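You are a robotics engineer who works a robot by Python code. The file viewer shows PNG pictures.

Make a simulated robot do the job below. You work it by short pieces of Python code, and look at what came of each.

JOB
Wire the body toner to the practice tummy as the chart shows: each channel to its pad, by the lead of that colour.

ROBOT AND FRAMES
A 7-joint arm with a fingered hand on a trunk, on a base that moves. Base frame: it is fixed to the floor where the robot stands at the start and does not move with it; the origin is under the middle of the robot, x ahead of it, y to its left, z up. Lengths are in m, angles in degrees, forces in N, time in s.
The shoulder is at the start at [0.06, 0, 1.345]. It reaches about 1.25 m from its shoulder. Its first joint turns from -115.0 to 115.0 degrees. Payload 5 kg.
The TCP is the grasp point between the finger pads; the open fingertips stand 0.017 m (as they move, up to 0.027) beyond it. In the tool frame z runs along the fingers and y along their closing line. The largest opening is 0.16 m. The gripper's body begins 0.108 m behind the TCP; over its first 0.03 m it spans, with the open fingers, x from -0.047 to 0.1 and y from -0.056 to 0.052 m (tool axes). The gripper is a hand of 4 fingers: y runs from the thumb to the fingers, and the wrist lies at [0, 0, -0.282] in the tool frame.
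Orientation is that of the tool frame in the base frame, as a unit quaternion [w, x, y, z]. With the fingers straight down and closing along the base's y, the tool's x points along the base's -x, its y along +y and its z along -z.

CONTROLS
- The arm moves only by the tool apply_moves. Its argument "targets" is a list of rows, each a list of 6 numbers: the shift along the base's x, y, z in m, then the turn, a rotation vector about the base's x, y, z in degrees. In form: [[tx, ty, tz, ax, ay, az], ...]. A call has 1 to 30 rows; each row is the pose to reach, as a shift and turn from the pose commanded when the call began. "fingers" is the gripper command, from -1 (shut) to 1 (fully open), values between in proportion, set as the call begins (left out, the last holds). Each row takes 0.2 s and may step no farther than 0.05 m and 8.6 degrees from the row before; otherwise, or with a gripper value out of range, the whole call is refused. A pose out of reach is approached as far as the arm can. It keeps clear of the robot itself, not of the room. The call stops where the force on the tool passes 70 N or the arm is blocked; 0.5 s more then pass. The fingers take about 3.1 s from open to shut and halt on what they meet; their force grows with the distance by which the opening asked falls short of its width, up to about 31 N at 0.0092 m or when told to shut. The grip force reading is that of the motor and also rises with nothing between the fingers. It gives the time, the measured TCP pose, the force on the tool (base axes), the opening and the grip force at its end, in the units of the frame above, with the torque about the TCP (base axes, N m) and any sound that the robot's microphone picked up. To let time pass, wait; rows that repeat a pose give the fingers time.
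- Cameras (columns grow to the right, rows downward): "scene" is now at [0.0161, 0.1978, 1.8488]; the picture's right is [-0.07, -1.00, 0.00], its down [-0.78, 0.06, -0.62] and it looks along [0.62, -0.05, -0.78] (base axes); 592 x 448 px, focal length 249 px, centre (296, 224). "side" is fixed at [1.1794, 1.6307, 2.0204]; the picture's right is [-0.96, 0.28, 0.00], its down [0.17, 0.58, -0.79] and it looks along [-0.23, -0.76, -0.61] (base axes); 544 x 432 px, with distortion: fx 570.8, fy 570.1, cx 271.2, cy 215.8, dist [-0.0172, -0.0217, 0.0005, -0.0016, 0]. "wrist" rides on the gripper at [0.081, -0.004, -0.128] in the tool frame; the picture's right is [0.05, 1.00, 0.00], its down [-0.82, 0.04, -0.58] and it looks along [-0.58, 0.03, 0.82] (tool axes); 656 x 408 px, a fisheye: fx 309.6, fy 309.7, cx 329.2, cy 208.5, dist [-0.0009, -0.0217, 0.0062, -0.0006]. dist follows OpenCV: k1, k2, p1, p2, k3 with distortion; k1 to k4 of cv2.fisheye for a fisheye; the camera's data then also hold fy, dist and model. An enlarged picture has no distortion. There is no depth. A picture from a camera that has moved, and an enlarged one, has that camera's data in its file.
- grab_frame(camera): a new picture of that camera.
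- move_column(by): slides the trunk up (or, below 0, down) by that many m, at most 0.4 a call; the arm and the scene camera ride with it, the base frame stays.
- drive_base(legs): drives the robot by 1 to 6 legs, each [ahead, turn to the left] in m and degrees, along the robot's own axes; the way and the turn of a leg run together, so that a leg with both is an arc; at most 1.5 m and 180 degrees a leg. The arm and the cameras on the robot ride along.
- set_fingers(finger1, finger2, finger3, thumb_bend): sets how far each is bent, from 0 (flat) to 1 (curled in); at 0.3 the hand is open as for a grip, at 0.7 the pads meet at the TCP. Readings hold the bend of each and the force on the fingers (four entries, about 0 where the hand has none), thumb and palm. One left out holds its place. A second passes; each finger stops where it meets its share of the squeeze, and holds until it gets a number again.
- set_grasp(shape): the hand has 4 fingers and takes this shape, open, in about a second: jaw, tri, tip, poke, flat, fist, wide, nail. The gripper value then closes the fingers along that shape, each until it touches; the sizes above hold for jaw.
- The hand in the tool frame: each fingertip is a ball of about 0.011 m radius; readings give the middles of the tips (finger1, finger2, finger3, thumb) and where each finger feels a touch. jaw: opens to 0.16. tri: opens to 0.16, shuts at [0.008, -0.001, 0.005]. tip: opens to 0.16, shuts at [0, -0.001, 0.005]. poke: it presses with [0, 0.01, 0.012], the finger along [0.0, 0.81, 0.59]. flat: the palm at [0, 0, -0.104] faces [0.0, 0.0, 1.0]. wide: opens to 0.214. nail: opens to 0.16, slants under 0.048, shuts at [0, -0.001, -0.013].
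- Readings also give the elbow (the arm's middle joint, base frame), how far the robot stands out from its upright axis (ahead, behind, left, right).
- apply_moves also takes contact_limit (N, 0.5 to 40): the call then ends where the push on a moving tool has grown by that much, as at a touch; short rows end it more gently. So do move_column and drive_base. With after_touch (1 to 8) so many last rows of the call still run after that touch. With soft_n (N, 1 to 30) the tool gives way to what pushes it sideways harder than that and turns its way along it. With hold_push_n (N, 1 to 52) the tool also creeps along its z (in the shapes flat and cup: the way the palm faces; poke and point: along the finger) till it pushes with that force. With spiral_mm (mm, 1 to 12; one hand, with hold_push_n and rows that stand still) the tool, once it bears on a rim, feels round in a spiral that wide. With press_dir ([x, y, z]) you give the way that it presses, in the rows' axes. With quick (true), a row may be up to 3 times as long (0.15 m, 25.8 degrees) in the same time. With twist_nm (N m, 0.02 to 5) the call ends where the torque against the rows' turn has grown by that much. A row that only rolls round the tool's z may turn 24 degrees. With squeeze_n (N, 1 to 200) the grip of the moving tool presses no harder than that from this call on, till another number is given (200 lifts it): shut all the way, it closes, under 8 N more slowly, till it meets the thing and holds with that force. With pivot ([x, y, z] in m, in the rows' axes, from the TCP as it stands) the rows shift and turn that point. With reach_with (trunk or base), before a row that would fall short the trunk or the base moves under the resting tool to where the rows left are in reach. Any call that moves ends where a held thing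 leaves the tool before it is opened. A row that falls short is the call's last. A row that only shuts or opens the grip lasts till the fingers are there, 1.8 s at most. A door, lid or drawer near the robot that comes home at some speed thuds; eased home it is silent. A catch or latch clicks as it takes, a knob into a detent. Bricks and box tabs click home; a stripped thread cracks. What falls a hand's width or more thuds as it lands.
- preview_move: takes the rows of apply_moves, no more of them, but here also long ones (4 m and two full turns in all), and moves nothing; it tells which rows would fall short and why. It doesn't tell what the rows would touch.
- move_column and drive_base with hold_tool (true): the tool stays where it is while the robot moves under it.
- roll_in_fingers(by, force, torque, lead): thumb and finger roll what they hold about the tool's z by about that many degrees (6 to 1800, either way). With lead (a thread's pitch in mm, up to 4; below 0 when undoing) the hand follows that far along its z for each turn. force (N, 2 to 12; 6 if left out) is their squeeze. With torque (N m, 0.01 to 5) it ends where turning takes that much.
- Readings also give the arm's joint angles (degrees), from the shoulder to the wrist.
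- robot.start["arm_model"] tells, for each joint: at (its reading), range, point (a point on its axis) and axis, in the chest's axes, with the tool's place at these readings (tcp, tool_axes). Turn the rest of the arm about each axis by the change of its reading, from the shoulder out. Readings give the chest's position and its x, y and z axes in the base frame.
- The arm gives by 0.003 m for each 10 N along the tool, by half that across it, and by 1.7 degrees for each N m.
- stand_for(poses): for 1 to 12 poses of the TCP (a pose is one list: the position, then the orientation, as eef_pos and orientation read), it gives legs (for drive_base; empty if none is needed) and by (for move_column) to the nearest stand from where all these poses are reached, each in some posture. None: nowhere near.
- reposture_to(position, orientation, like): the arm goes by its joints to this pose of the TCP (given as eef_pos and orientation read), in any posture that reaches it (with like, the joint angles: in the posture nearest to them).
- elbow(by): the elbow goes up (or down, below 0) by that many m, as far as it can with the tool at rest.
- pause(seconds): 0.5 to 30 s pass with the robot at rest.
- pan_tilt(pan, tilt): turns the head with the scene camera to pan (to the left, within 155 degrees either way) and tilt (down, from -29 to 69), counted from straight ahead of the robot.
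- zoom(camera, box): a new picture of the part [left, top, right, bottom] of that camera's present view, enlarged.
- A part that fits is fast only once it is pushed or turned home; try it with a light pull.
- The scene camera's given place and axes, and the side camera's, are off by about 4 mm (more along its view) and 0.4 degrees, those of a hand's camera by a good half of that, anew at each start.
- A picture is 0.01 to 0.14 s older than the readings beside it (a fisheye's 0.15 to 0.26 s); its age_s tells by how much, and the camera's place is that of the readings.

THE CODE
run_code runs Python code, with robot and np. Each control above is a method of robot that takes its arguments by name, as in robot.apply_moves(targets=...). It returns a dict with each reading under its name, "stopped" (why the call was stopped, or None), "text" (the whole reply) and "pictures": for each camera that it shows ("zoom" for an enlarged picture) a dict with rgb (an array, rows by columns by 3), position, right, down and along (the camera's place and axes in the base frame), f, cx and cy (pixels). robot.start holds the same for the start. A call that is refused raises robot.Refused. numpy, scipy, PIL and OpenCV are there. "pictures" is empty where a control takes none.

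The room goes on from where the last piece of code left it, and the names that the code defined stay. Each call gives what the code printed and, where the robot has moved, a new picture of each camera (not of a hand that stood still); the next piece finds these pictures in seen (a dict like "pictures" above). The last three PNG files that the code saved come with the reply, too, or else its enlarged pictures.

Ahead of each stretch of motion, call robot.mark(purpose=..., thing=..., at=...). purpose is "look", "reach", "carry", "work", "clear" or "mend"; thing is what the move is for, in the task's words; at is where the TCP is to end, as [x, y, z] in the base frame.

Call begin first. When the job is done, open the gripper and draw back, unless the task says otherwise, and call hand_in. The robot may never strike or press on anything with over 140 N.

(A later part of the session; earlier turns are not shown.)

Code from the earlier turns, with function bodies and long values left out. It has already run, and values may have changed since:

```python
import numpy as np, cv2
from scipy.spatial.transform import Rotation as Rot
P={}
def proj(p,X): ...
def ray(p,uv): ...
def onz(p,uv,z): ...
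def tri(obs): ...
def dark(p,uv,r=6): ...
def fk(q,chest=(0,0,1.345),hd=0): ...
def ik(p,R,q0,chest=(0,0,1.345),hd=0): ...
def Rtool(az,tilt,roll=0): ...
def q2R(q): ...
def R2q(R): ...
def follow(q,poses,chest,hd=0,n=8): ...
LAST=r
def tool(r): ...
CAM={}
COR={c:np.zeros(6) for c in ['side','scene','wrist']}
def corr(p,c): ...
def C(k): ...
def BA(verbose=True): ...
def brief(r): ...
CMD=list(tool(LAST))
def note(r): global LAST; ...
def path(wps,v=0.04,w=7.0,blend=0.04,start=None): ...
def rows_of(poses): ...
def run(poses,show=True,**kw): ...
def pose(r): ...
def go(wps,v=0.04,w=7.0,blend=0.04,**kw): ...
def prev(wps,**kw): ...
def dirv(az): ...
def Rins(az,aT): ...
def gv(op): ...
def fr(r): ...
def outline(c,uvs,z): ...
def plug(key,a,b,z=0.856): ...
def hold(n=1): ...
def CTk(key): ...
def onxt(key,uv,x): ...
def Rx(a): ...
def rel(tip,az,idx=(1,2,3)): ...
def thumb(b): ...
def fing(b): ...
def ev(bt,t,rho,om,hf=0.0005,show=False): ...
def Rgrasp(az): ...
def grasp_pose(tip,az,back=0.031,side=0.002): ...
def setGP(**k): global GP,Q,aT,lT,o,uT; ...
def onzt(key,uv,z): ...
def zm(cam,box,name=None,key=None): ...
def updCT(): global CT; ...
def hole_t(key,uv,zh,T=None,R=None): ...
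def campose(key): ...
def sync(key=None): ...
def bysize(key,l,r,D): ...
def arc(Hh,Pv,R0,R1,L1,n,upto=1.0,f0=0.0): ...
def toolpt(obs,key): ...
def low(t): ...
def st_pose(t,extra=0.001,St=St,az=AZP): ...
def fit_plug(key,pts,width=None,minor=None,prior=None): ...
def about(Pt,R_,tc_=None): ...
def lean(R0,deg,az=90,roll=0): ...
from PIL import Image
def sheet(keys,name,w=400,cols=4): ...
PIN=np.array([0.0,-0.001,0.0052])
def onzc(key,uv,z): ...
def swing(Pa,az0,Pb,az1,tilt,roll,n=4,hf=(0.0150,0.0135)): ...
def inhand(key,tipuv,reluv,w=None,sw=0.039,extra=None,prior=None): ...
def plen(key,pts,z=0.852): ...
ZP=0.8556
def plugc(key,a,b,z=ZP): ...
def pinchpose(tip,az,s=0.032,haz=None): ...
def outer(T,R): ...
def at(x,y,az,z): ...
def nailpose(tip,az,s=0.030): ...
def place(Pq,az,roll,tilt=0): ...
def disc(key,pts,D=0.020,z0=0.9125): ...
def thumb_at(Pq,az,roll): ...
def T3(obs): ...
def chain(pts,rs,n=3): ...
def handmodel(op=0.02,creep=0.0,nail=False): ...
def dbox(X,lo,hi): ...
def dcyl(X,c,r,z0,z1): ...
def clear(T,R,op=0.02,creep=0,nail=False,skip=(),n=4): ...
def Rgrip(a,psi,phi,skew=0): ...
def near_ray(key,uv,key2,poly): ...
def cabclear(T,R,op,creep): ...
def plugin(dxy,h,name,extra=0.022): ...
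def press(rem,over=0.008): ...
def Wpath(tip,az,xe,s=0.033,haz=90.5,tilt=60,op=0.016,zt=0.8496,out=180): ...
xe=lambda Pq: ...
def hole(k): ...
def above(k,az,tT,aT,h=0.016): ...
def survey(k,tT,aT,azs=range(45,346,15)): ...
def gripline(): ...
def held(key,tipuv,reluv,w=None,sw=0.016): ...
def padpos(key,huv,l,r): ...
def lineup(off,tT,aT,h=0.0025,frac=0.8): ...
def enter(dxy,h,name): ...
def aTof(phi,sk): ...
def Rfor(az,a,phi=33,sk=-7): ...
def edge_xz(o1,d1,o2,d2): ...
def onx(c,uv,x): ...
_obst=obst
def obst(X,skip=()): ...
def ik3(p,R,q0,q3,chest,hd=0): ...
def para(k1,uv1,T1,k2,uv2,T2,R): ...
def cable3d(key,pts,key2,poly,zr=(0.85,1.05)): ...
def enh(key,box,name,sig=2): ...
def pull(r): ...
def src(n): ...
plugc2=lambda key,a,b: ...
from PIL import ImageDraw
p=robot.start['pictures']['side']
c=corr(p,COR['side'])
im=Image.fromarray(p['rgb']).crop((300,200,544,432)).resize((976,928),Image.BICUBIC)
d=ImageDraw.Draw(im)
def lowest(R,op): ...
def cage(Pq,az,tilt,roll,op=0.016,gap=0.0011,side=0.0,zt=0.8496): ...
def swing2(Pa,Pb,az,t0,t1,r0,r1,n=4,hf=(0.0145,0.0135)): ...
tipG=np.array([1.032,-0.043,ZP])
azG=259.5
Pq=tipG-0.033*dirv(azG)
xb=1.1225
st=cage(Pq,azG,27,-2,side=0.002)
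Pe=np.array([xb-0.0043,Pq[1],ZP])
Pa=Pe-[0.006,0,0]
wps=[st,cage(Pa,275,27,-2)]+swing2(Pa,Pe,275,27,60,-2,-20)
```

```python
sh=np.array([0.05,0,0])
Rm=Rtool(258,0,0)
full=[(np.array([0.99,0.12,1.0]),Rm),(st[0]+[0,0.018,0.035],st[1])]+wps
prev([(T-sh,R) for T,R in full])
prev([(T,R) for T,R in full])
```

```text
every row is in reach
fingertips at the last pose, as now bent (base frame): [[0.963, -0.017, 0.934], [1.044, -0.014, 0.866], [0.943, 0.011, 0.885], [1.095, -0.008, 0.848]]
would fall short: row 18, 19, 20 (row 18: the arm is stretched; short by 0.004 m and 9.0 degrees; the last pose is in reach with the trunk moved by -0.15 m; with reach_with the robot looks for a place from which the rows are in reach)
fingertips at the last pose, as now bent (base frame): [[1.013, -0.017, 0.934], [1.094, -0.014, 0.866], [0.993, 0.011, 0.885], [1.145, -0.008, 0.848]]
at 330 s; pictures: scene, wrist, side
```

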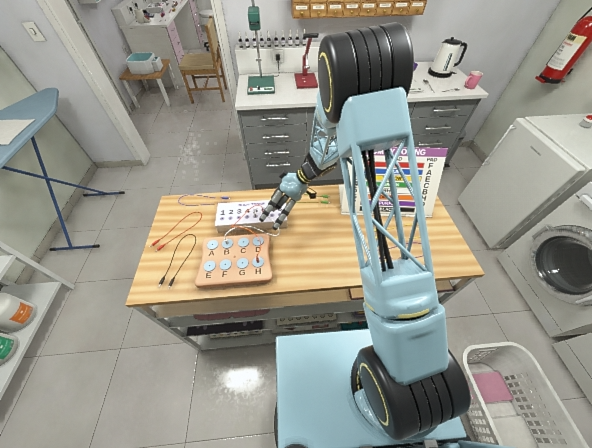

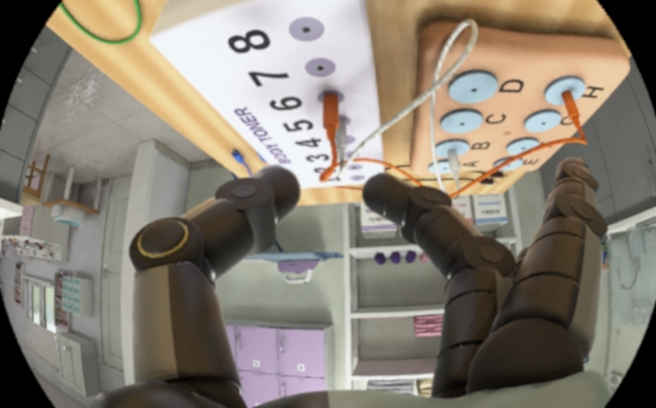

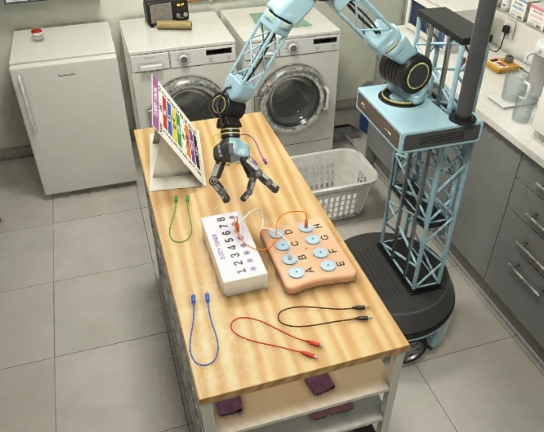

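```python
hov=(st[0]+[0,0.012,0.028],st[1])
robot.mark(purpose='reach',thing='green lead plug',at=[float(x) for x in st[0]])
T0_,R0_=tool(LAST)
r=note(robot.drive_base(legs=[[0.05,0]])); brief(r); print(r['robot x, y, heading'])
T1_,R1_=tool(r); CMD[:]=[CMD[0]+T1_-T0_,R1_@R0_.T@CMD[1]]
if not r['stopped']:
    r=go([(np.array([0.99,0.12,0.99]),Rm),hov],v=0.03,fingers=gv(0.016))
    fr(r)
    zm('wrist',[230,40,430,240],'c.png','w2')
```

```text
t 331.6 stop: None | pos [0.9299, 0.2374, 1.0064] F [0.6, 0.0, -0.1]  Tq [0.01, -0.02, -0.01]
   bend [0.01, 0.62, 0.01, 0.62] ff [0.0, 0.0, 0.0, 0.1, 0.1, 0.0] q [-12.2, 41.1, -8.7, 108.1, -107.3, -46.7, -40.2]
[0.2069, 0.0008, -0.3]
t 335.3 stop: None | pos [1.0428, -0.0001, 0.8971] F [-0.3, -0.5, -0.6]  Tq [0.01, 0.02, 0.0]
   bend [0.03, 0.66, 0.01, 0.66] ff [0.0, 0.0, 0.0, 0.0, 0.0, 0.0] q [-38.6, 77.4, -58.3, 73.5, -143.4, -62.1, -2.1]
   > joints allow a turn about the tool's z of: [190.0, -180.0]
335.3 tip op 0.0156 bend [0.03, 0.66, 0.01, 0.66] tips [[0.0303, 0.1223, -0.012], [0.0003, 0.0177, 0.0065], [-0.0302, 0.1249, -0.015], [0.0004, -0.0207, 0.0044]] ff [0.0, 0.0, 0.0, 0.0, 0.0, 0.0]
at 335 s; pictures: scene, wrist, side, c.png
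```

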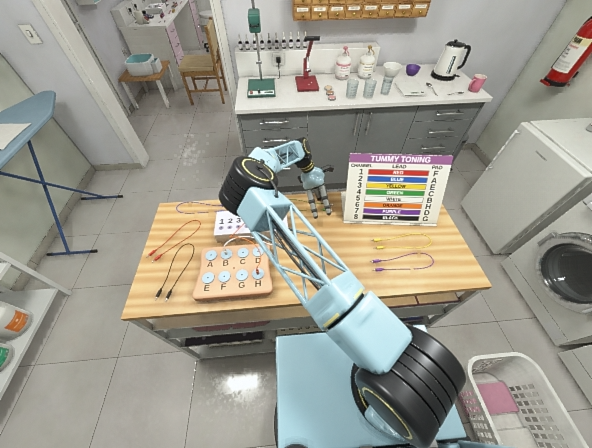

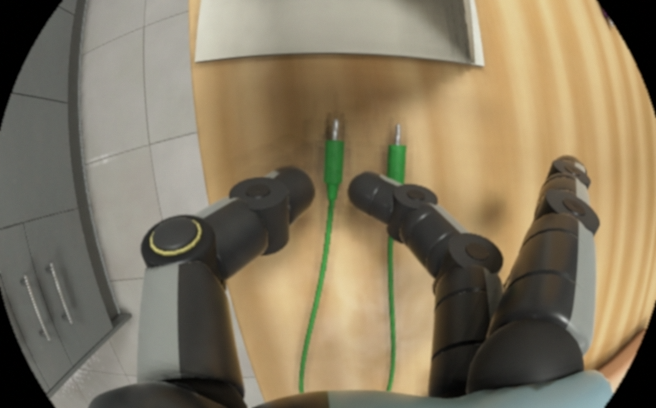

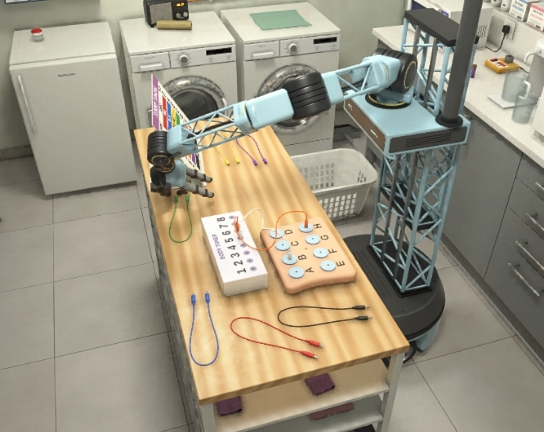

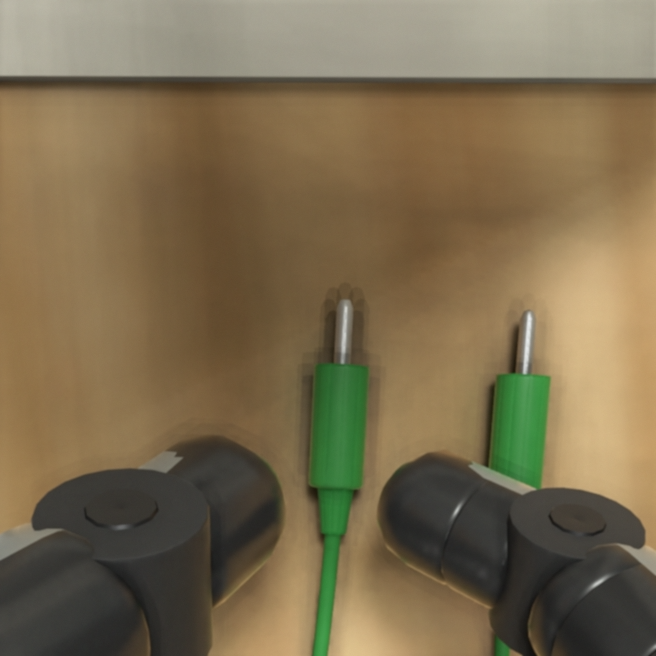

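```python
zm('wrist',[230,40,430,240],'c.png','w2')
zm('wrist',[110,0,330,330],'b.png','w3')
print(CMD[0],tool(LAST)[0], np.degrees(Rot.from_matrix(tool(LAST)[1]@CMD[1].T).as_rotvec()))
print(campose('w2')[0])
```

```text
[1.0396 0.0036 0.8975] [ 1.0428 -0.0001  0.8971] [-0.1396 -0.0505 -0.2281]
[ 1.0404 -0.0023  0.898 ]
at 335 s; pictures: c.png, b.png
```

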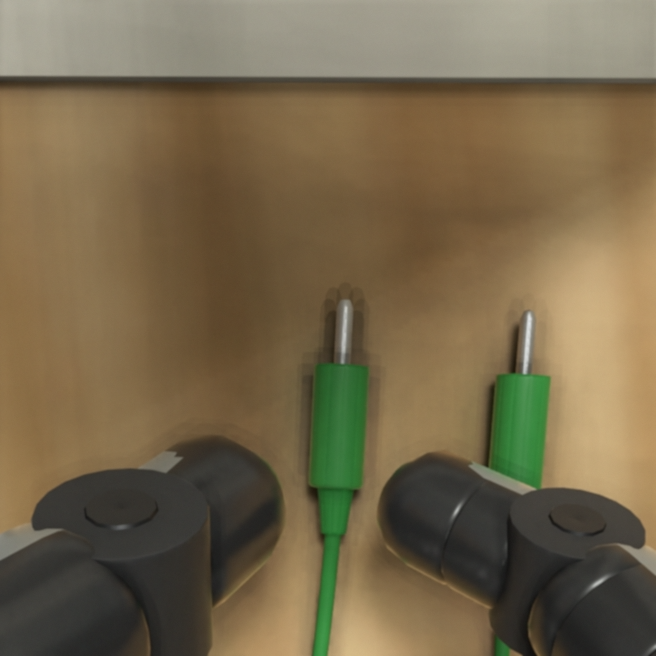

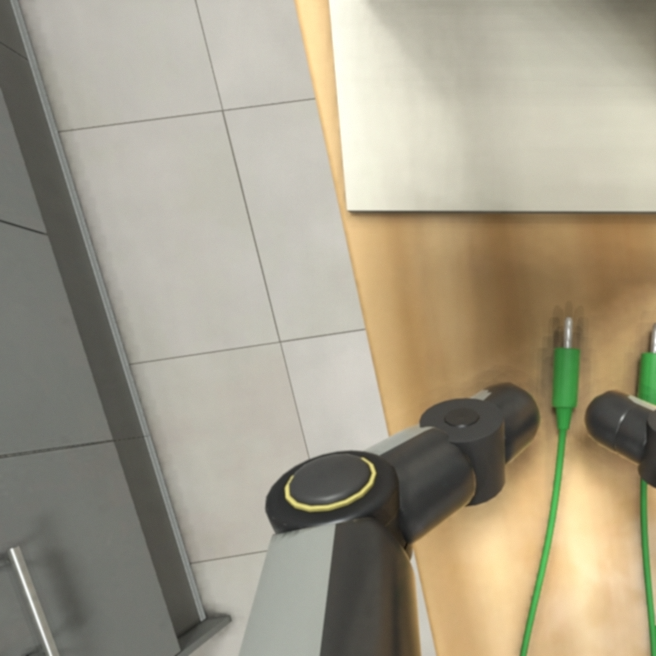

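```python
tip,az=plugc('w2',(345.5,298),(332.5,535))
print(onzc('w2',(528,310),ZP))
Eb=[onzc('w3',uv,0.8496) for uv in ((295,0),(315,98),(365,330),(388,432),(425,600))]
print(np.array(Eb))
T,R=CMD
# scale check: body length and width
for uv in ((341,365),(336,488),(314,400),(366,400)): print(onzc('w2',uv,ZP))
print(T3([('w2',(345.5,298)),('dg',(197.5,135))]))
```

```text
tip [ 1.028  -0.0392  0.8556] az 259.1 len 0.0514
[ 0.9887 -0.0315  0.8556]
[[ 1.1213 -0.1774  0.8496]
 [ 1.1213 -0.1415  0.8496]
 [ 1.1202 -0.046   0.8496]
 [ 1.1192  0.0013  0.8496]
 [ 1.1178  0.0875  0.8496]]
[ 1.0308 -0.0253  0.8556]
[1.0355 0.001  0.8556]
[ 1.0377 -0.0187  0.8556]
[ 1.0264 -0.0172  0.8556]
[ 1.0299 -0.0453  0.8548] [0.0013 0.0013]
[ 1.0299 -0.0453  0.8548]
at 335 s; pictures: none, as the robot has not moved
```

```python
xb=1.1195
Pq=tip-0.033*dirv(az)
st=cage(Pq,az,27,-2,side=0.0015,gap=0.0015)
Pe=np.array([xb-0.0043,Pq[1]+0.001,ZP]); Pa=Pe-[0.006,0,0]
p1=cage(Pa,272,27,-2,gap=0.0015)
robot.mark(purpose='reach',thing='green lead plug',at=[float(x) for x in st[0]])
r=go([st],v=0.01,contact_limit=6)
if not r['stopped']:
    robot.mark(purpose='work',thing='green plug: slide it to the table edge to get a grip',at=[float(x) for x in p1[0]])
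    r=go([p1],v=0.008,w=5); fr(r)
zm('wrist',[230,70,430,270],'c.png','w2')
```

```text
t 336.9 stop: None | pos [1.0401, -0.0072, 0.8718] F [-0.2, 0.0, 2.3]  Tq [0.0, -0.04, 0.01]
   bend [0.03, 0.66, 0.01, 0.66] ff [0.1, 0.1, 0.0, 0.0, 1.8, 0.0] q [-38.0, 79.2, -57.7, 73.5, -142.4, -60.7, -1.8]
   > touch: [-, -, -, [-0.0082, -0.0229, 0.0192]]
   > joints allow a turn about the tool's z of: [180.0, -180.0]
t 339.7 stop: None | pos [1.1122, -0.0035, 0.8706] F [-0.4, 0.4, 0.1]  Tq [-0.05, -0.05, -0.02]
   bend [0.03, 0.66, 0.01, 0.66] ff [0.1, 0.0, 0.0, 0.0, 0.1, 0.1] q [-34.4, 82.8, -59.7, 62.7, -141.1, -60.5, -11.0]
   > joints allow a turn about the tool's z of: [190.0, -170.0]
339.7 tip op 0.0147 bend [0.03, 0.66, 0.01, 0.66] tips [[0.0303, 0.1223, -0.012], [-0.0004, 0.0192, 0.0058], [-0.0302, 0.1249, -0.015], [0.0002, -0.021, 0.0046]] ff [0.1, 0.0, 0.0, 0.0, 0.1, 0.1]
at 340 s; pictures: scene, wrist, side, c.png
```

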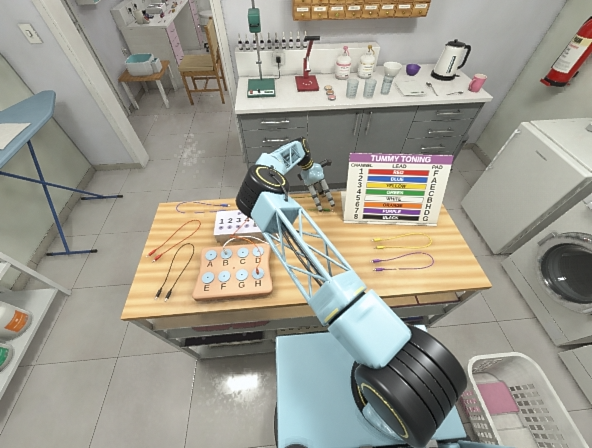

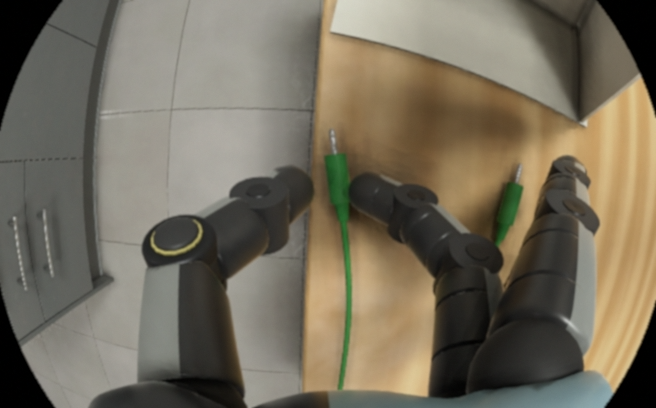

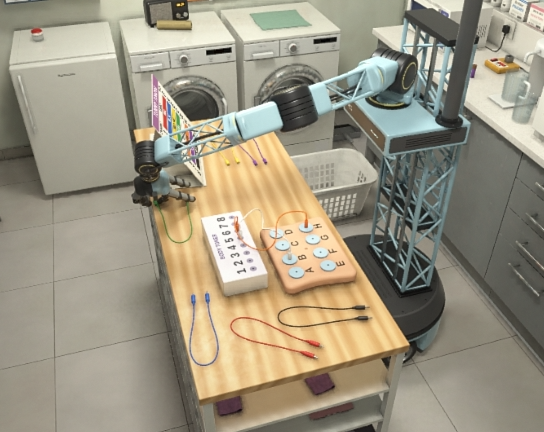

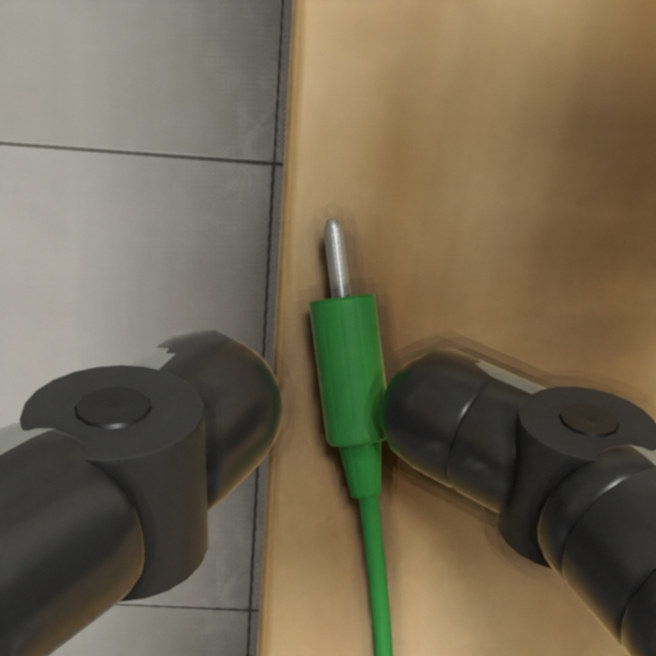

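```python
tip,az=plugc('w2',(332,219),(367,497))
Eb=[onzc('w2',uv,0.8496) for uv in ((293,0),(283,180),(270,480),(259,650))]; print(np.array(Eb))
inhand('w2',(332,219),(367,497),w=66,sw=0.022)
T,R=CMD; print(T+R@PIN, tip-0.033*dirv(az))
```

```text
tip [ 1.1102 -0.0382  0.8556] az 282.1 len 0.0508
[[ 1.1198 -0.076   0.8496]
 [ 1.1193 -0.045   0.8496]
 [ 1.1177  0.0105  0.8496]
 [ 1.1174  0.0445  0.8496]]
tip [ 0.0247 -0.0012  0.028 ] phi 59.6 skew -9.9 res [ 0.   0.1 -0.  -0.1  0.4]
s 32.4  off: y 5.4, toward the camera side -7.1 mm
[ 1.1092 -0.0058  0.8652] [ 1.1032 -0.0059  0.8556]
at 340 s; pictures: none, as the robot has not moved
```

```python
Pa=CMD[0]+CMD[1]@PIN; Pa[2]=ZP
Pe=np.array([1.1183-0.0043,-0.0055,ZP])
wps=swing2(Pa+[0.001,0,0],Pe,276,27,60,-2,-20,hf=(0.015,0.0135))
prev(wps,v=0.007,w=5,blend=0.002)
robot.mark(purpose='reach',thing='green lead plug',at=[float(x) for x in wps[-1][0]])
r=go(wps,v=0.007,w=5,blend=0.002); fr(r)
zm('wrist',[260,90,400,250],'c.png','w2')
```

```text
every row is in reach
fingertips at the last pose, as now bent (base frame): [[1.013, -0.018, 0.93], [1.098, -0.01, 0.863], [0.99, 0.013, 0.884], [1.135, -0.005, 0.85]]
t 342.4 stop: None | pos [1.1146, -0.0031, 0.8577] F [-0.6, 0.8, 3.5]  Tq [-0.09, 0.07, -0.04]
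   bend [0.03, 0.66, 0.01, 0.66] ff [0.0, 3.3, 0.0, 0.0, 0.0, 0.1] q [-34.1, 106.2, -89.7, 36.6, -142.9, -85.2, -10.1]
   > touch: [-, [-0.0059, 0.0177, 0.0179], -, -]
   > joints allow a turn about the tool's z of: [20.0, -160.0]
342.4 tip op 0.0167 bend [0.03, 0.66, 0.01, 0.66] tips [[0.0303, 0.1223, -0.012], [-0.0001, 0.0193, 0.0072], [-0.0302, 0.1249, -0.015], [0.0006, -0.0211, 0.004]] ff [0.0, 3.3, 0.0, 0.0, 0.0, 0.1]
at 343 s; pictures: scene, wrist, side, c.png
```

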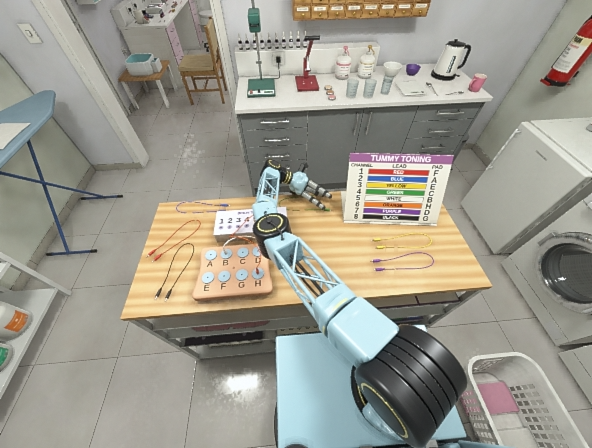

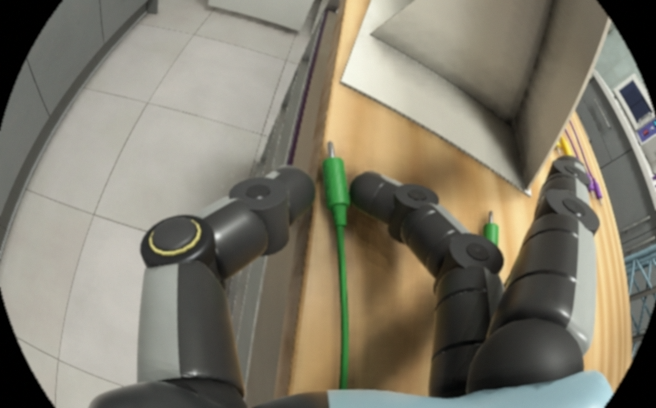

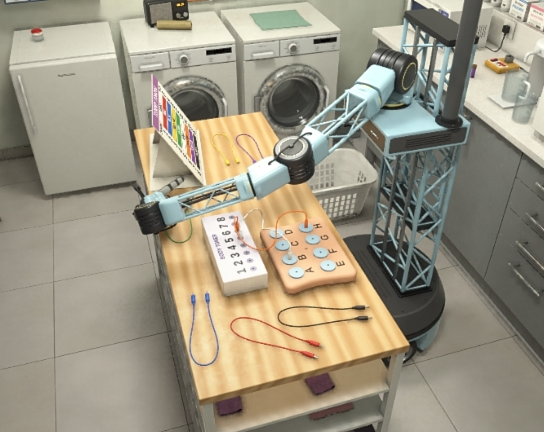

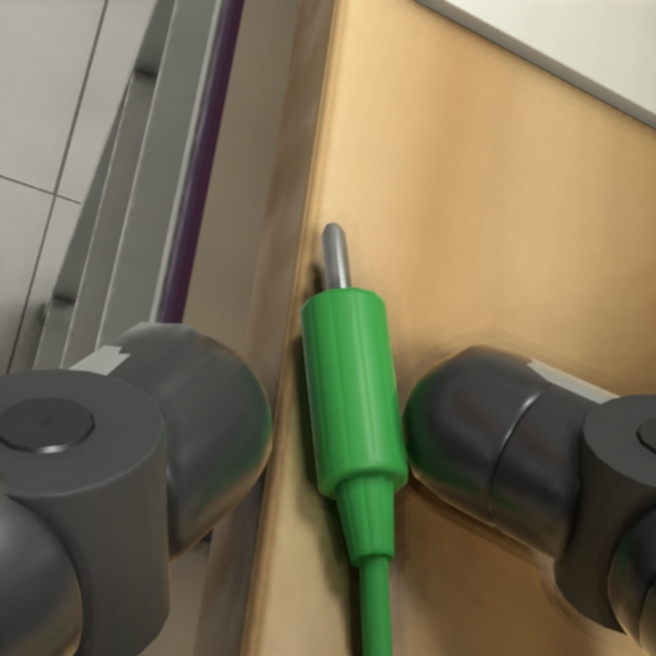

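```python
inhand('w2',(333,222),(375,558),w=90,sw=0.034)
print(LAST['elbow'],fk(np.array(LAST['joint angles']),LAST['chest position'])[2])
zm('side',[130,130,350,290],'b.png','dt')
```

```text
tip [ 0.0159 -0.0008  0.0328] phi 34.5 skew -7.7 res [ 0.  0.  0. -0.  0.]
s 31.4  off: y 4.5, toward the camera side -2.5 mm
[0.6901, 0.2325, 1.1013] [[ 0.2686 -0.0003  1.1405]
 [ 0.2686 -0.0003  1.2405]
 [ 0.3877  0.0803  1.1988]
 [ 0.6898  0.2327  1.1012]
 [ 0.8342  0.2661  1.0607]
 [ 1.1388  0.2467  0.9896]
 [ 1.1333  0.1851  0.9569]]
at 343 s; pictures: b.png
```

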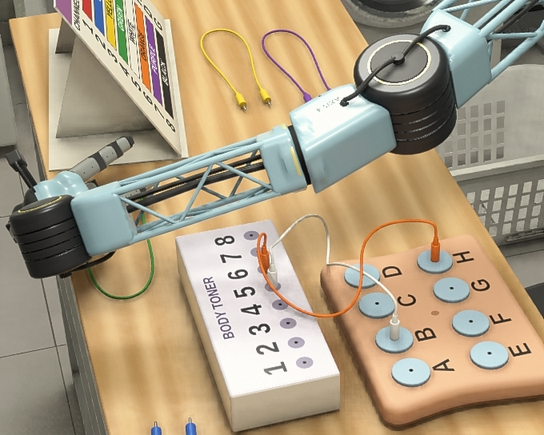

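```python
T,R=CMD
for dz in (0,0.0015,0.003):
    t,a=plugc('w2',(333,222),(375,558),ZP+dz)
    tT=R.T@(t-T); aT=R.T@dirv(a); s=(tT-PIN)@aT; d=tT-s*aT-PIN; n=np.array([aT[2],0,-aT[0]])
    X=tT-0.034*aT; c=CTk('w2'); v=X-c['position']; y=np.cross(aT,v); y/=np.linalg.norm(y)
    print(dz,'s',s,'y',d[1],'n',d@n,'w',np.linalg.norm(proj(c,X+0.00595*y)[0]-proj(c,X-0.00595*y)[0]))
print('finger centre',T+R@np.array(LAST['fingertips'][1]),'touch',T+R@np.array(LAST['touch'][1]))
im=P['w2']['rgb'].astype(int)
for row in (330,380,430,460):
    g=(im[row,:,1]-im[row,:,0]); idx=np.where(g>25)[0]; print(row,idx.min(),idx.max(), im[row,idx.min()-2:idx.min()+2].tolist())
```

```text
tip [ 1.1168 -0.0381  0.8556] az 284.0 len 0.0509
0 s 0.0322628572498893 y 0.004493143557202535 n -0.002709459609589374 w 89.7886858114193
tip [ 1.1172 -0.0368  0.8571] az 284.0 len 0.0503
0.0015 s 0.031122811400057706 y 0.00429139611799652 n -0.0010509947130241514 w 90.9250575374797
tip [ 1.1177 -0.0355  0.8586] az 284.0 len 0.0497
0.003 s 0.029982765550226026 y 0.004089648678790577 n 0.0006074701835411628 w 92.09056263728752
finger centre [ 1.0948 -0.0092  0.8625] touch [ 1.0935 -0.0158  0.8522]
330 304 387 [[86, 97, 69], [71, 91, 63], [58, 85, 55], [50, 79, 48]]
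380 310 394 [[67, 86, 64], [58, 81, 55], [48, 74, 45], [44, 73, 42]]
430 316 402 [[53, 73, 43], [44, 68, 38], [40, 68, 36], [37, 68, 34]]
460 320 407 [[42, 65, 31], [39, 64, 29], [38, 67, 31], [36, 69, 31]]
at 343 s; pictures: none, as the robot has not moved
```

```python
T,R=CMD[0].copy(),CMD[1].copy(); fc=np.array(LAST['fingertips'][1])
R2=Rtool(277,60,-24); T2=T+R@fc+[0.0010,0.0022,0.0010]-R2@fc
r=go([(T2,R2)],v=0.007,w=5)
r=run([(T2,R2)]*4,fingers=-1,squeeze_n=14); fr(r)
zm('wrist',[260,90,400,250],'c.png','w2')
```

```text
t 343.9 stop: None | pos [1.1156, -0.0, 0.8602] F [0.2, 0.2, 0.0]  Tq [-0.01, 0.0, -0.01]
   bend [0.03, 0.66, 0.01, 0.66] ff [0.0, 0.1, 0.1, 0.0, 0.1, 0.0] q [-32.8, 106.2, -89.9, 33.5, -143.7, -87.5, -12.9]
   > joints allow a turn about the tool's z of: [40.0, -160.0]
t 345.8 stop: None | pos [1.1169, -0.0005, 0.8585] F [1.7, -0.2, -0.5] [1.26, -0.13, 0.04] Tq [0.01, -0.01, 0.0]
   bend [0.22, 0.7, 0.18, 0.67] ff [0.0, 3.7, 0.0, 0.0, 5.3, 0.1] q [-32.7, 106.2, -89.9, 33.4, -143.7, -87.5, -12.8]
   > touch: [-, [-0.0001, 0.0041, 0.0035], -, [-0.0008, -0.0087, 0.0051]]
   > joints allow a turn about the tool's z of: [40.0, -160.0]
345.8 tip op 0.0107 bend [0.22, 0.7, 0.18, 0.67] tips [[0.0303, 0.1, 0.0019], [-0.0005, 0.0125, 0.0049], [-0.0305, 0.1039, 0.0014], [-0.0006, -0.0179, 0.0033]] ff [0.0, 3.7, 0.0, 0.0, 5.3, 0.1]
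at 346 s; pictures: scene, wrist, side, c.png
```

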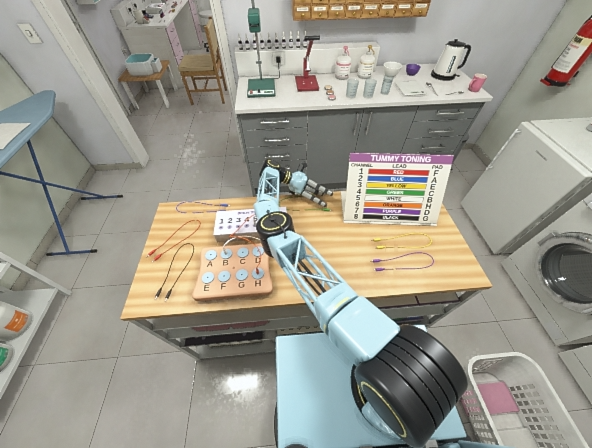

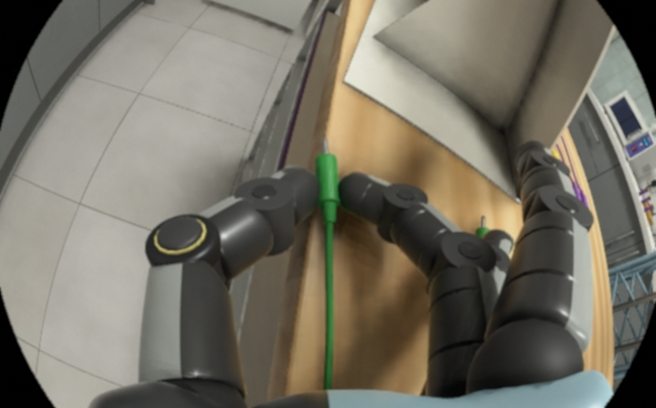

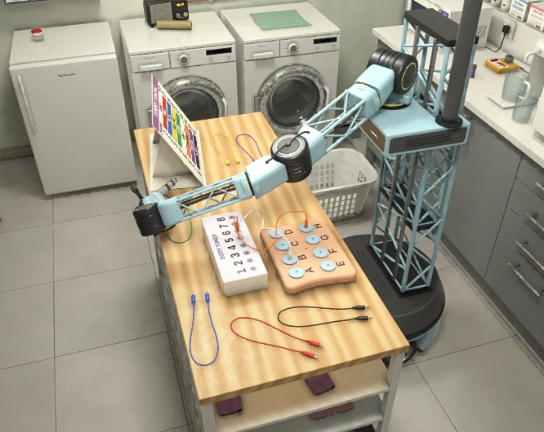

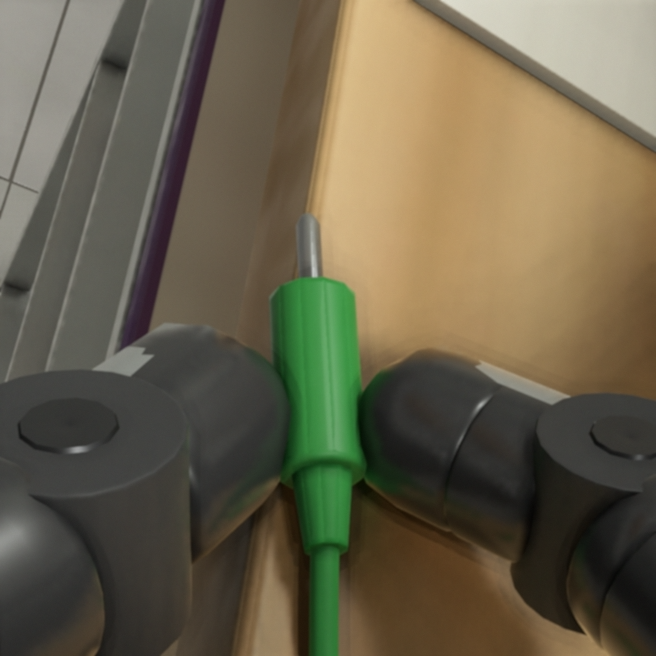

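```python
tT,aT=held('w2',(308,213),(326,552),w=83,sw=0.018)
ch=LAST['chest position']
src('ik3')
def both(p,R,q3=0):
    out=[]
    for g in ([0,50,0,100,0,40,0],[0,50,0,100,80,40,130],[0,50,0,100,-80,40,0],[0,50,0,100,-100,-40,-40],[0,50,0,100,120,-40,100]):
        g=np.array(g,float); W=np.array(p)-0.282*R[:,2]; g[0]=np.degrees(np.arctan2(W[1],W[0]-ch[0]-0.06))
        q,e=ik3(np.array(p,float),R,g,q3,ch)[:2]
        if e<2 and not any(np.abs(q-o).max()<8 for o in out): out.append(q)
    return [np.round(q).astype(int).tolist() for q in out]
for nm,(p,R) in {'lift':((1.0,0.05,1.35),Rins(260,aTof(0,0))),'front230':((0.52,0.58,1.40),Rins(230,aT)),'front low':((0.52,0.58,1.1),Rins(230,aT)),'C185':above('C',185,tT,aT),'C230':above('C',230,tT,aT),'C300':above('C',300,tT,aT),'dangle':((0.56,0.54,0.72),Rins(184,aT)),'4':above(4,90,tT,aT)}.items():
    print(nm,both(p,R))
```

```text
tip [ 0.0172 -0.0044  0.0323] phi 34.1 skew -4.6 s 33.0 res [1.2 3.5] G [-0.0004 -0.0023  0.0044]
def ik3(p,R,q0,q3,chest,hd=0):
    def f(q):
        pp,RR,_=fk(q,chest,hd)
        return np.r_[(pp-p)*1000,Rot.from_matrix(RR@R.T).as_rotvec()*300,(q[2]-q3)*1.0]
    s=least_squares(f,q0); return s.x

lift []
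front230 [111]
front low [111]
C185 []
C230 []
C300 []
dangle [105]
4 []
at 346 s; pictures: none, as the robot has not moved
```

```python
def both(p,R,q3=0,ch=None,hd=0):
    ch=ch or LAST['chest position']; out=[]
    for g in ([0,50,0,100,0,40,0],[0,50,0,100,80,40,130],[0,50,0,100,-80,40,0],[0,50,0,100,-100,-40,-40],[0,50,0,100,120,-40,100]):
        g=np.array(g,float); W=np.array(p)-0.282*R[:,2]; g[0]=np.degrees(np.arctan2(W[1]-ch[1],W[0]-ch[0]-0.06))-hd
        q=ik3(np.array(p,float),R,g,q3,ch,hd); q=(q+180)%360-180
        if np.linalg.norm(fk(q,ch,hd)[0]-p)<0.002 and q[3]>0 and not any(np.abs(q-o).max()<8 for o in out): out.append(q)
    return [np.round(q).astype(int).tolist() for q in out]
for nm,(p,R) in {'lift':((1.0,0.05,1.35),Rins(260,aTof(0,0))),'front230':((0.52,0.58,1.40),Rins(230,aT)),'front low':((0.52,0.58,1.1),Rins(230,aT)),'C185':above('C',185,tT,aT),'C230':above('C',230,tT,aT),'C300':above('C',300,tT,aT),'dangle':((0.56,0.54,0.72),Rins(184,aT)),'4':above(4,90,tT,aT)}.items():
    print(nm,both(p,R))
```

```text
lift [[-4, 28, 0, 71, 0, 81, -166], [-4, 28, 0, 71, 180, -81, 14]]
front230 []
front low []
C185 [[-44, 36, 0, 131, 43, -24, -98], [-44, 36, 0, 131, -137, 24, 82]]
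C230 [[-29, 36, 0, 131, -46, -24, -65], [-29, 36, 0, 131, 134, 24, 115]]
C300 [[-22, 45, 0, 105, 44, 51, 135], [-22, 45, 0, 105, -136, -51, -45]]
dangle []
4 [[-41, 55, 0, 81, -31, 68, 58], [-41, 55, 0, 81, 149, -68, -122]]
at 346 s; pictures: none, as the robot has not moved
```

```python
def both(p,R,q3=0,ch=None,hd=0):
    ch=ch or LAST['chest position']; out=[]
    for g in ([0,50,0,100,0,40,0],[0,50,0,100,80,40,130],[0,50,0,100,-80,40,0],[0,50,0,100,-100,-40,-40],[0,50,0,100,120,-40,100]):
        g=np.array(g,float); W=np.array(p)-0.282*R[:,2]; g[0]=-(np.degrees(np.arctan2(W[1]-ch[1],W[0]-ch[0]-0.06))-hd)
        q=ik3(np.array(p,float),R,g,q3,ch,hd); q=(q+180)%360-180
        if np.linalg.norm(fk(q,ch,hd)[0]-p)<0.002 and q[3]>0 and abs(q[0])<125 and not any(np.abs(q-o).max()<8 for o in out): out.append(q)
    return [np.round(q).astype(int).tolist() for q in out]
T,R=CMD[0].copy(),CMD[1].copy()
up=[(T+[0.002,0,0.025],R),(np.array([1.04,0.05,1.05]),Rtool(270,22,0)),(np.array([0.90,0.08,1.38]),Rins(258,aT))]
rest=[(np.array([0.52,0.58,1.42]),Rins(230,aT)),(np.array([0.52,0.58,1.12]),Rins(230,aT)),above('C',230,tT,aT)]
for p,R_ in up+rest+[((0.56,0.54,0.72),Rins(184,aT))]: print(np.round(p,2),both(p,R_))
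prev(up+rest)
```

```text
[1.12 0.   0.88] [[-16, 87, 0, 37, -56, 92, -168], [-16, 87, 0, 37, 124, -92, 12]]
[1.04 0.05 1.05] [[-11, 47, 0, 80, -25, 60, -155], [-11, 47, 0, 80, 155, -60, 25]]
[0.9  0.08 1.38] [[7, 16, 0, 92, 35, 78, 174], [7, 16, 0, 92, -145, -78, -6]]
[0.52 0.58 1.42] [[-69, -3, 0, 109, -8, 40, -68], [-69, -3, 0, 109, 172, -40, 112]]
[0.52 0.58 1.12] [[-69, 16, 0, 130, -90, 5, 16], [-69, 16, 0, 130, 90, -5, -164]]
[0.77 0.37 0.95] [[-29, 36, 0, 131, -46, -24, -65], [-29, 36, 0, 131, 134, 24, 115]]
[0.56 0.54 0.72] [[-75, 65, 0, 114, 62, -34, -83], [-75, 65, 0, 114, -118, 34, 97]]
would fall short: row 17, 18, 19, 20, 21, 22, 23, 24, 25, 26 (row 17: the arm would meet the robot's body; short by 0.033 m and 1.0 degrees; another posture of the arm reaches the last pose; with reach_with the robot looks for a place from which the rows are in reach)
fingertips at the last pose, as now bent (base frame): [[0.673, 0.408, 0.939], [0.759, 0.376, 0.946], [0.702, 0.447, 0.974], [0.783, 0.356, 0.944]]
at 346 s; pictures: scene, wrist, side
```

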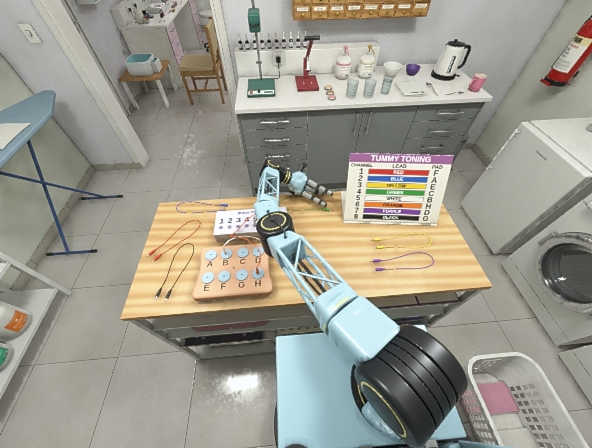

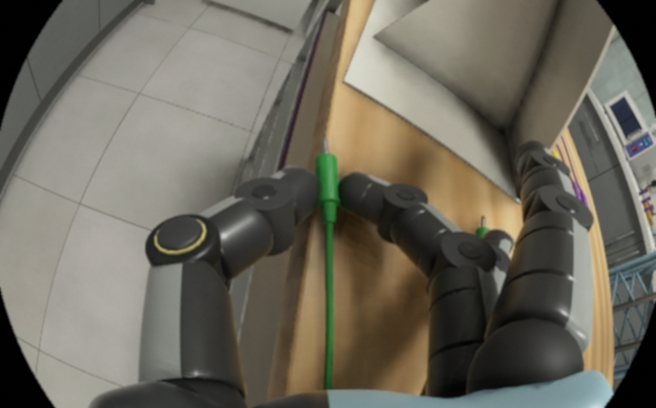

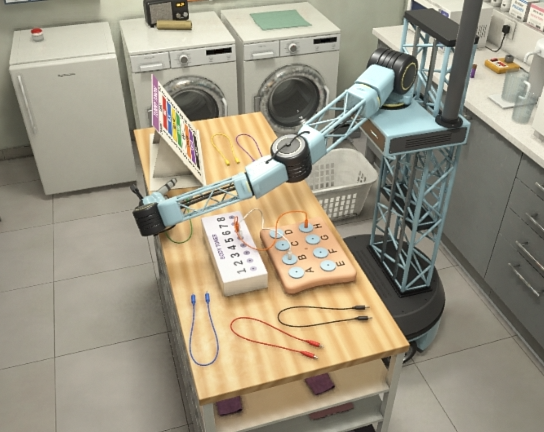

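```python
def chk(wps,q3=0):
    for p,R_ in wps: print(np.round(p,2),[q for q in both(p,R_,q3)])
up=[(T+[0.002,0,0.025],R),(np.array([1.04,0.05,1.05]),Rtool(265,15,0)),(np.array([0.88,0.09,1.37]),Rins(265,aTof(45,0)))]
rest=[(np.array([0.52,0.58,1.41]),Rins(280,aTof(52,0))),(np.array([0.52,0.58,1.13]),Rins(270,aTof(45,0))),above('C',230,tT,aT)]
chk(up+rest)
prev(up+rest)
```

```text
[1.12 0.   0.88] [[-16, 87, 0, 37, -56, 92, -168], [-16, 87, 0, 37, 124, -92, 12]]
[1.04 0.05 1.05] [[-9, 46, 0, 80, -17, 59, -157], [-9, 46, 0, 80, 163, -59, 23]]
[0.88 0.09 1.37] [[10, 14, 0, 99, 46, 77, 159], [10, 14, 0, 100, -134, -77, -21]]
[0.52 0.58 1.41] [[-51, -2, 0, 117, -119, -43, 2], [-51, -2, 0, 117, 61, 43, -178]]
[0.52 0.58 1.13] [[-57, 17, 0, 133, -68, -25, -49], [-57, 17, 0, 133, 112, 25, 131]]
[0.77 0.37 0.95] [[-29, 36, 0, 131, -46, -24, -65], [-29, 36, 0, 131, 134, 24, 115]]
every row is in reach
fingertips at the last pose, as now bent (base frame): [[0.673, 0.408, 0.939], [0.759, 0.376, 0.946], [0.702, 0.447, 0.974], [0.783, 0.356, 0.944]]
at 346 s; pictures: scene, wrist, side
```

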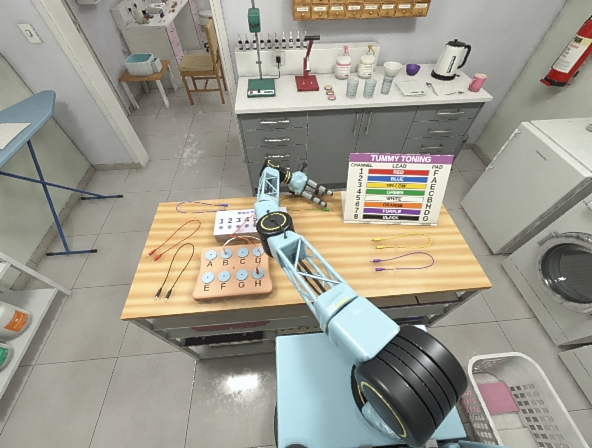

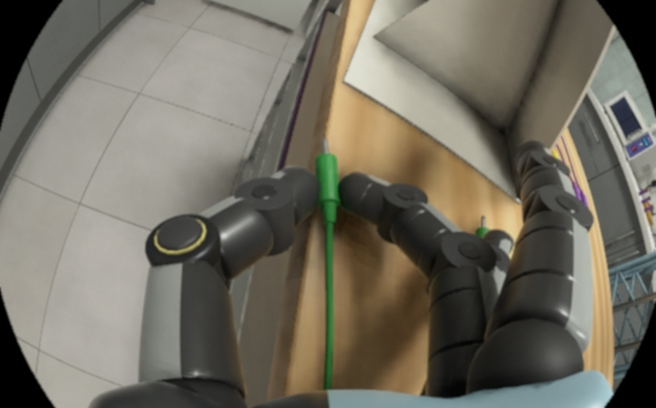

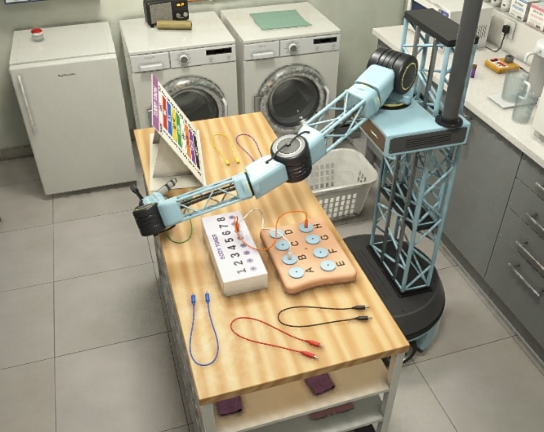

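```python
robot.mark(purpose='carry',thing='green lead to pad C',at=[float(x) for x in rest[-1][0]])
r=go(up,v=0.03,w=6,blend=0.02); fr(r)
zm('wrist',[260,90,400,250],'c.png','w2')
zm('scene',[190,200,300,300],'a.png','sc')
zm('side',[205,185,335,305],'b.png','dt')
```

```text
t 351.2 stop: None | pos [0.8846, 0.0877, 1.3699] F [-0.3, -1.0, -0.2]  Tq [-0.01, 0.01, 0.01]
   bend [0.28, 0.69, 0.15, 0.68] ff [0.0, 4.8, 0.1, 0.0, 4.8, 0.0] q [-42.6, 31.7, -73.7, 98.6, -111.8, -100.2, -34.4]
   > touch: [-, [-0.0004, 0.0049, 0.0053], -, [-0.0006, -0.0068, 0.0053]]
   > joints allow a turn about the tool's z of: [210.0, -140.0]
351.2 tip op 0.0079 bend [0.28, 0.69, 0.15, 0.68] tips [[0.0296, 0.0938, 0.0046], [0.0003, 0.014, 0.0055], [-0.0304, 0.1067, -0.0009], [-0.0003, -0.0168, 0.0035]] ff [0.0, 4.8, 0.1, 0.0, 4.8, 0.0]
at 353 s; pictures: scene, wrist, side, c.png, a.png, b.png
```

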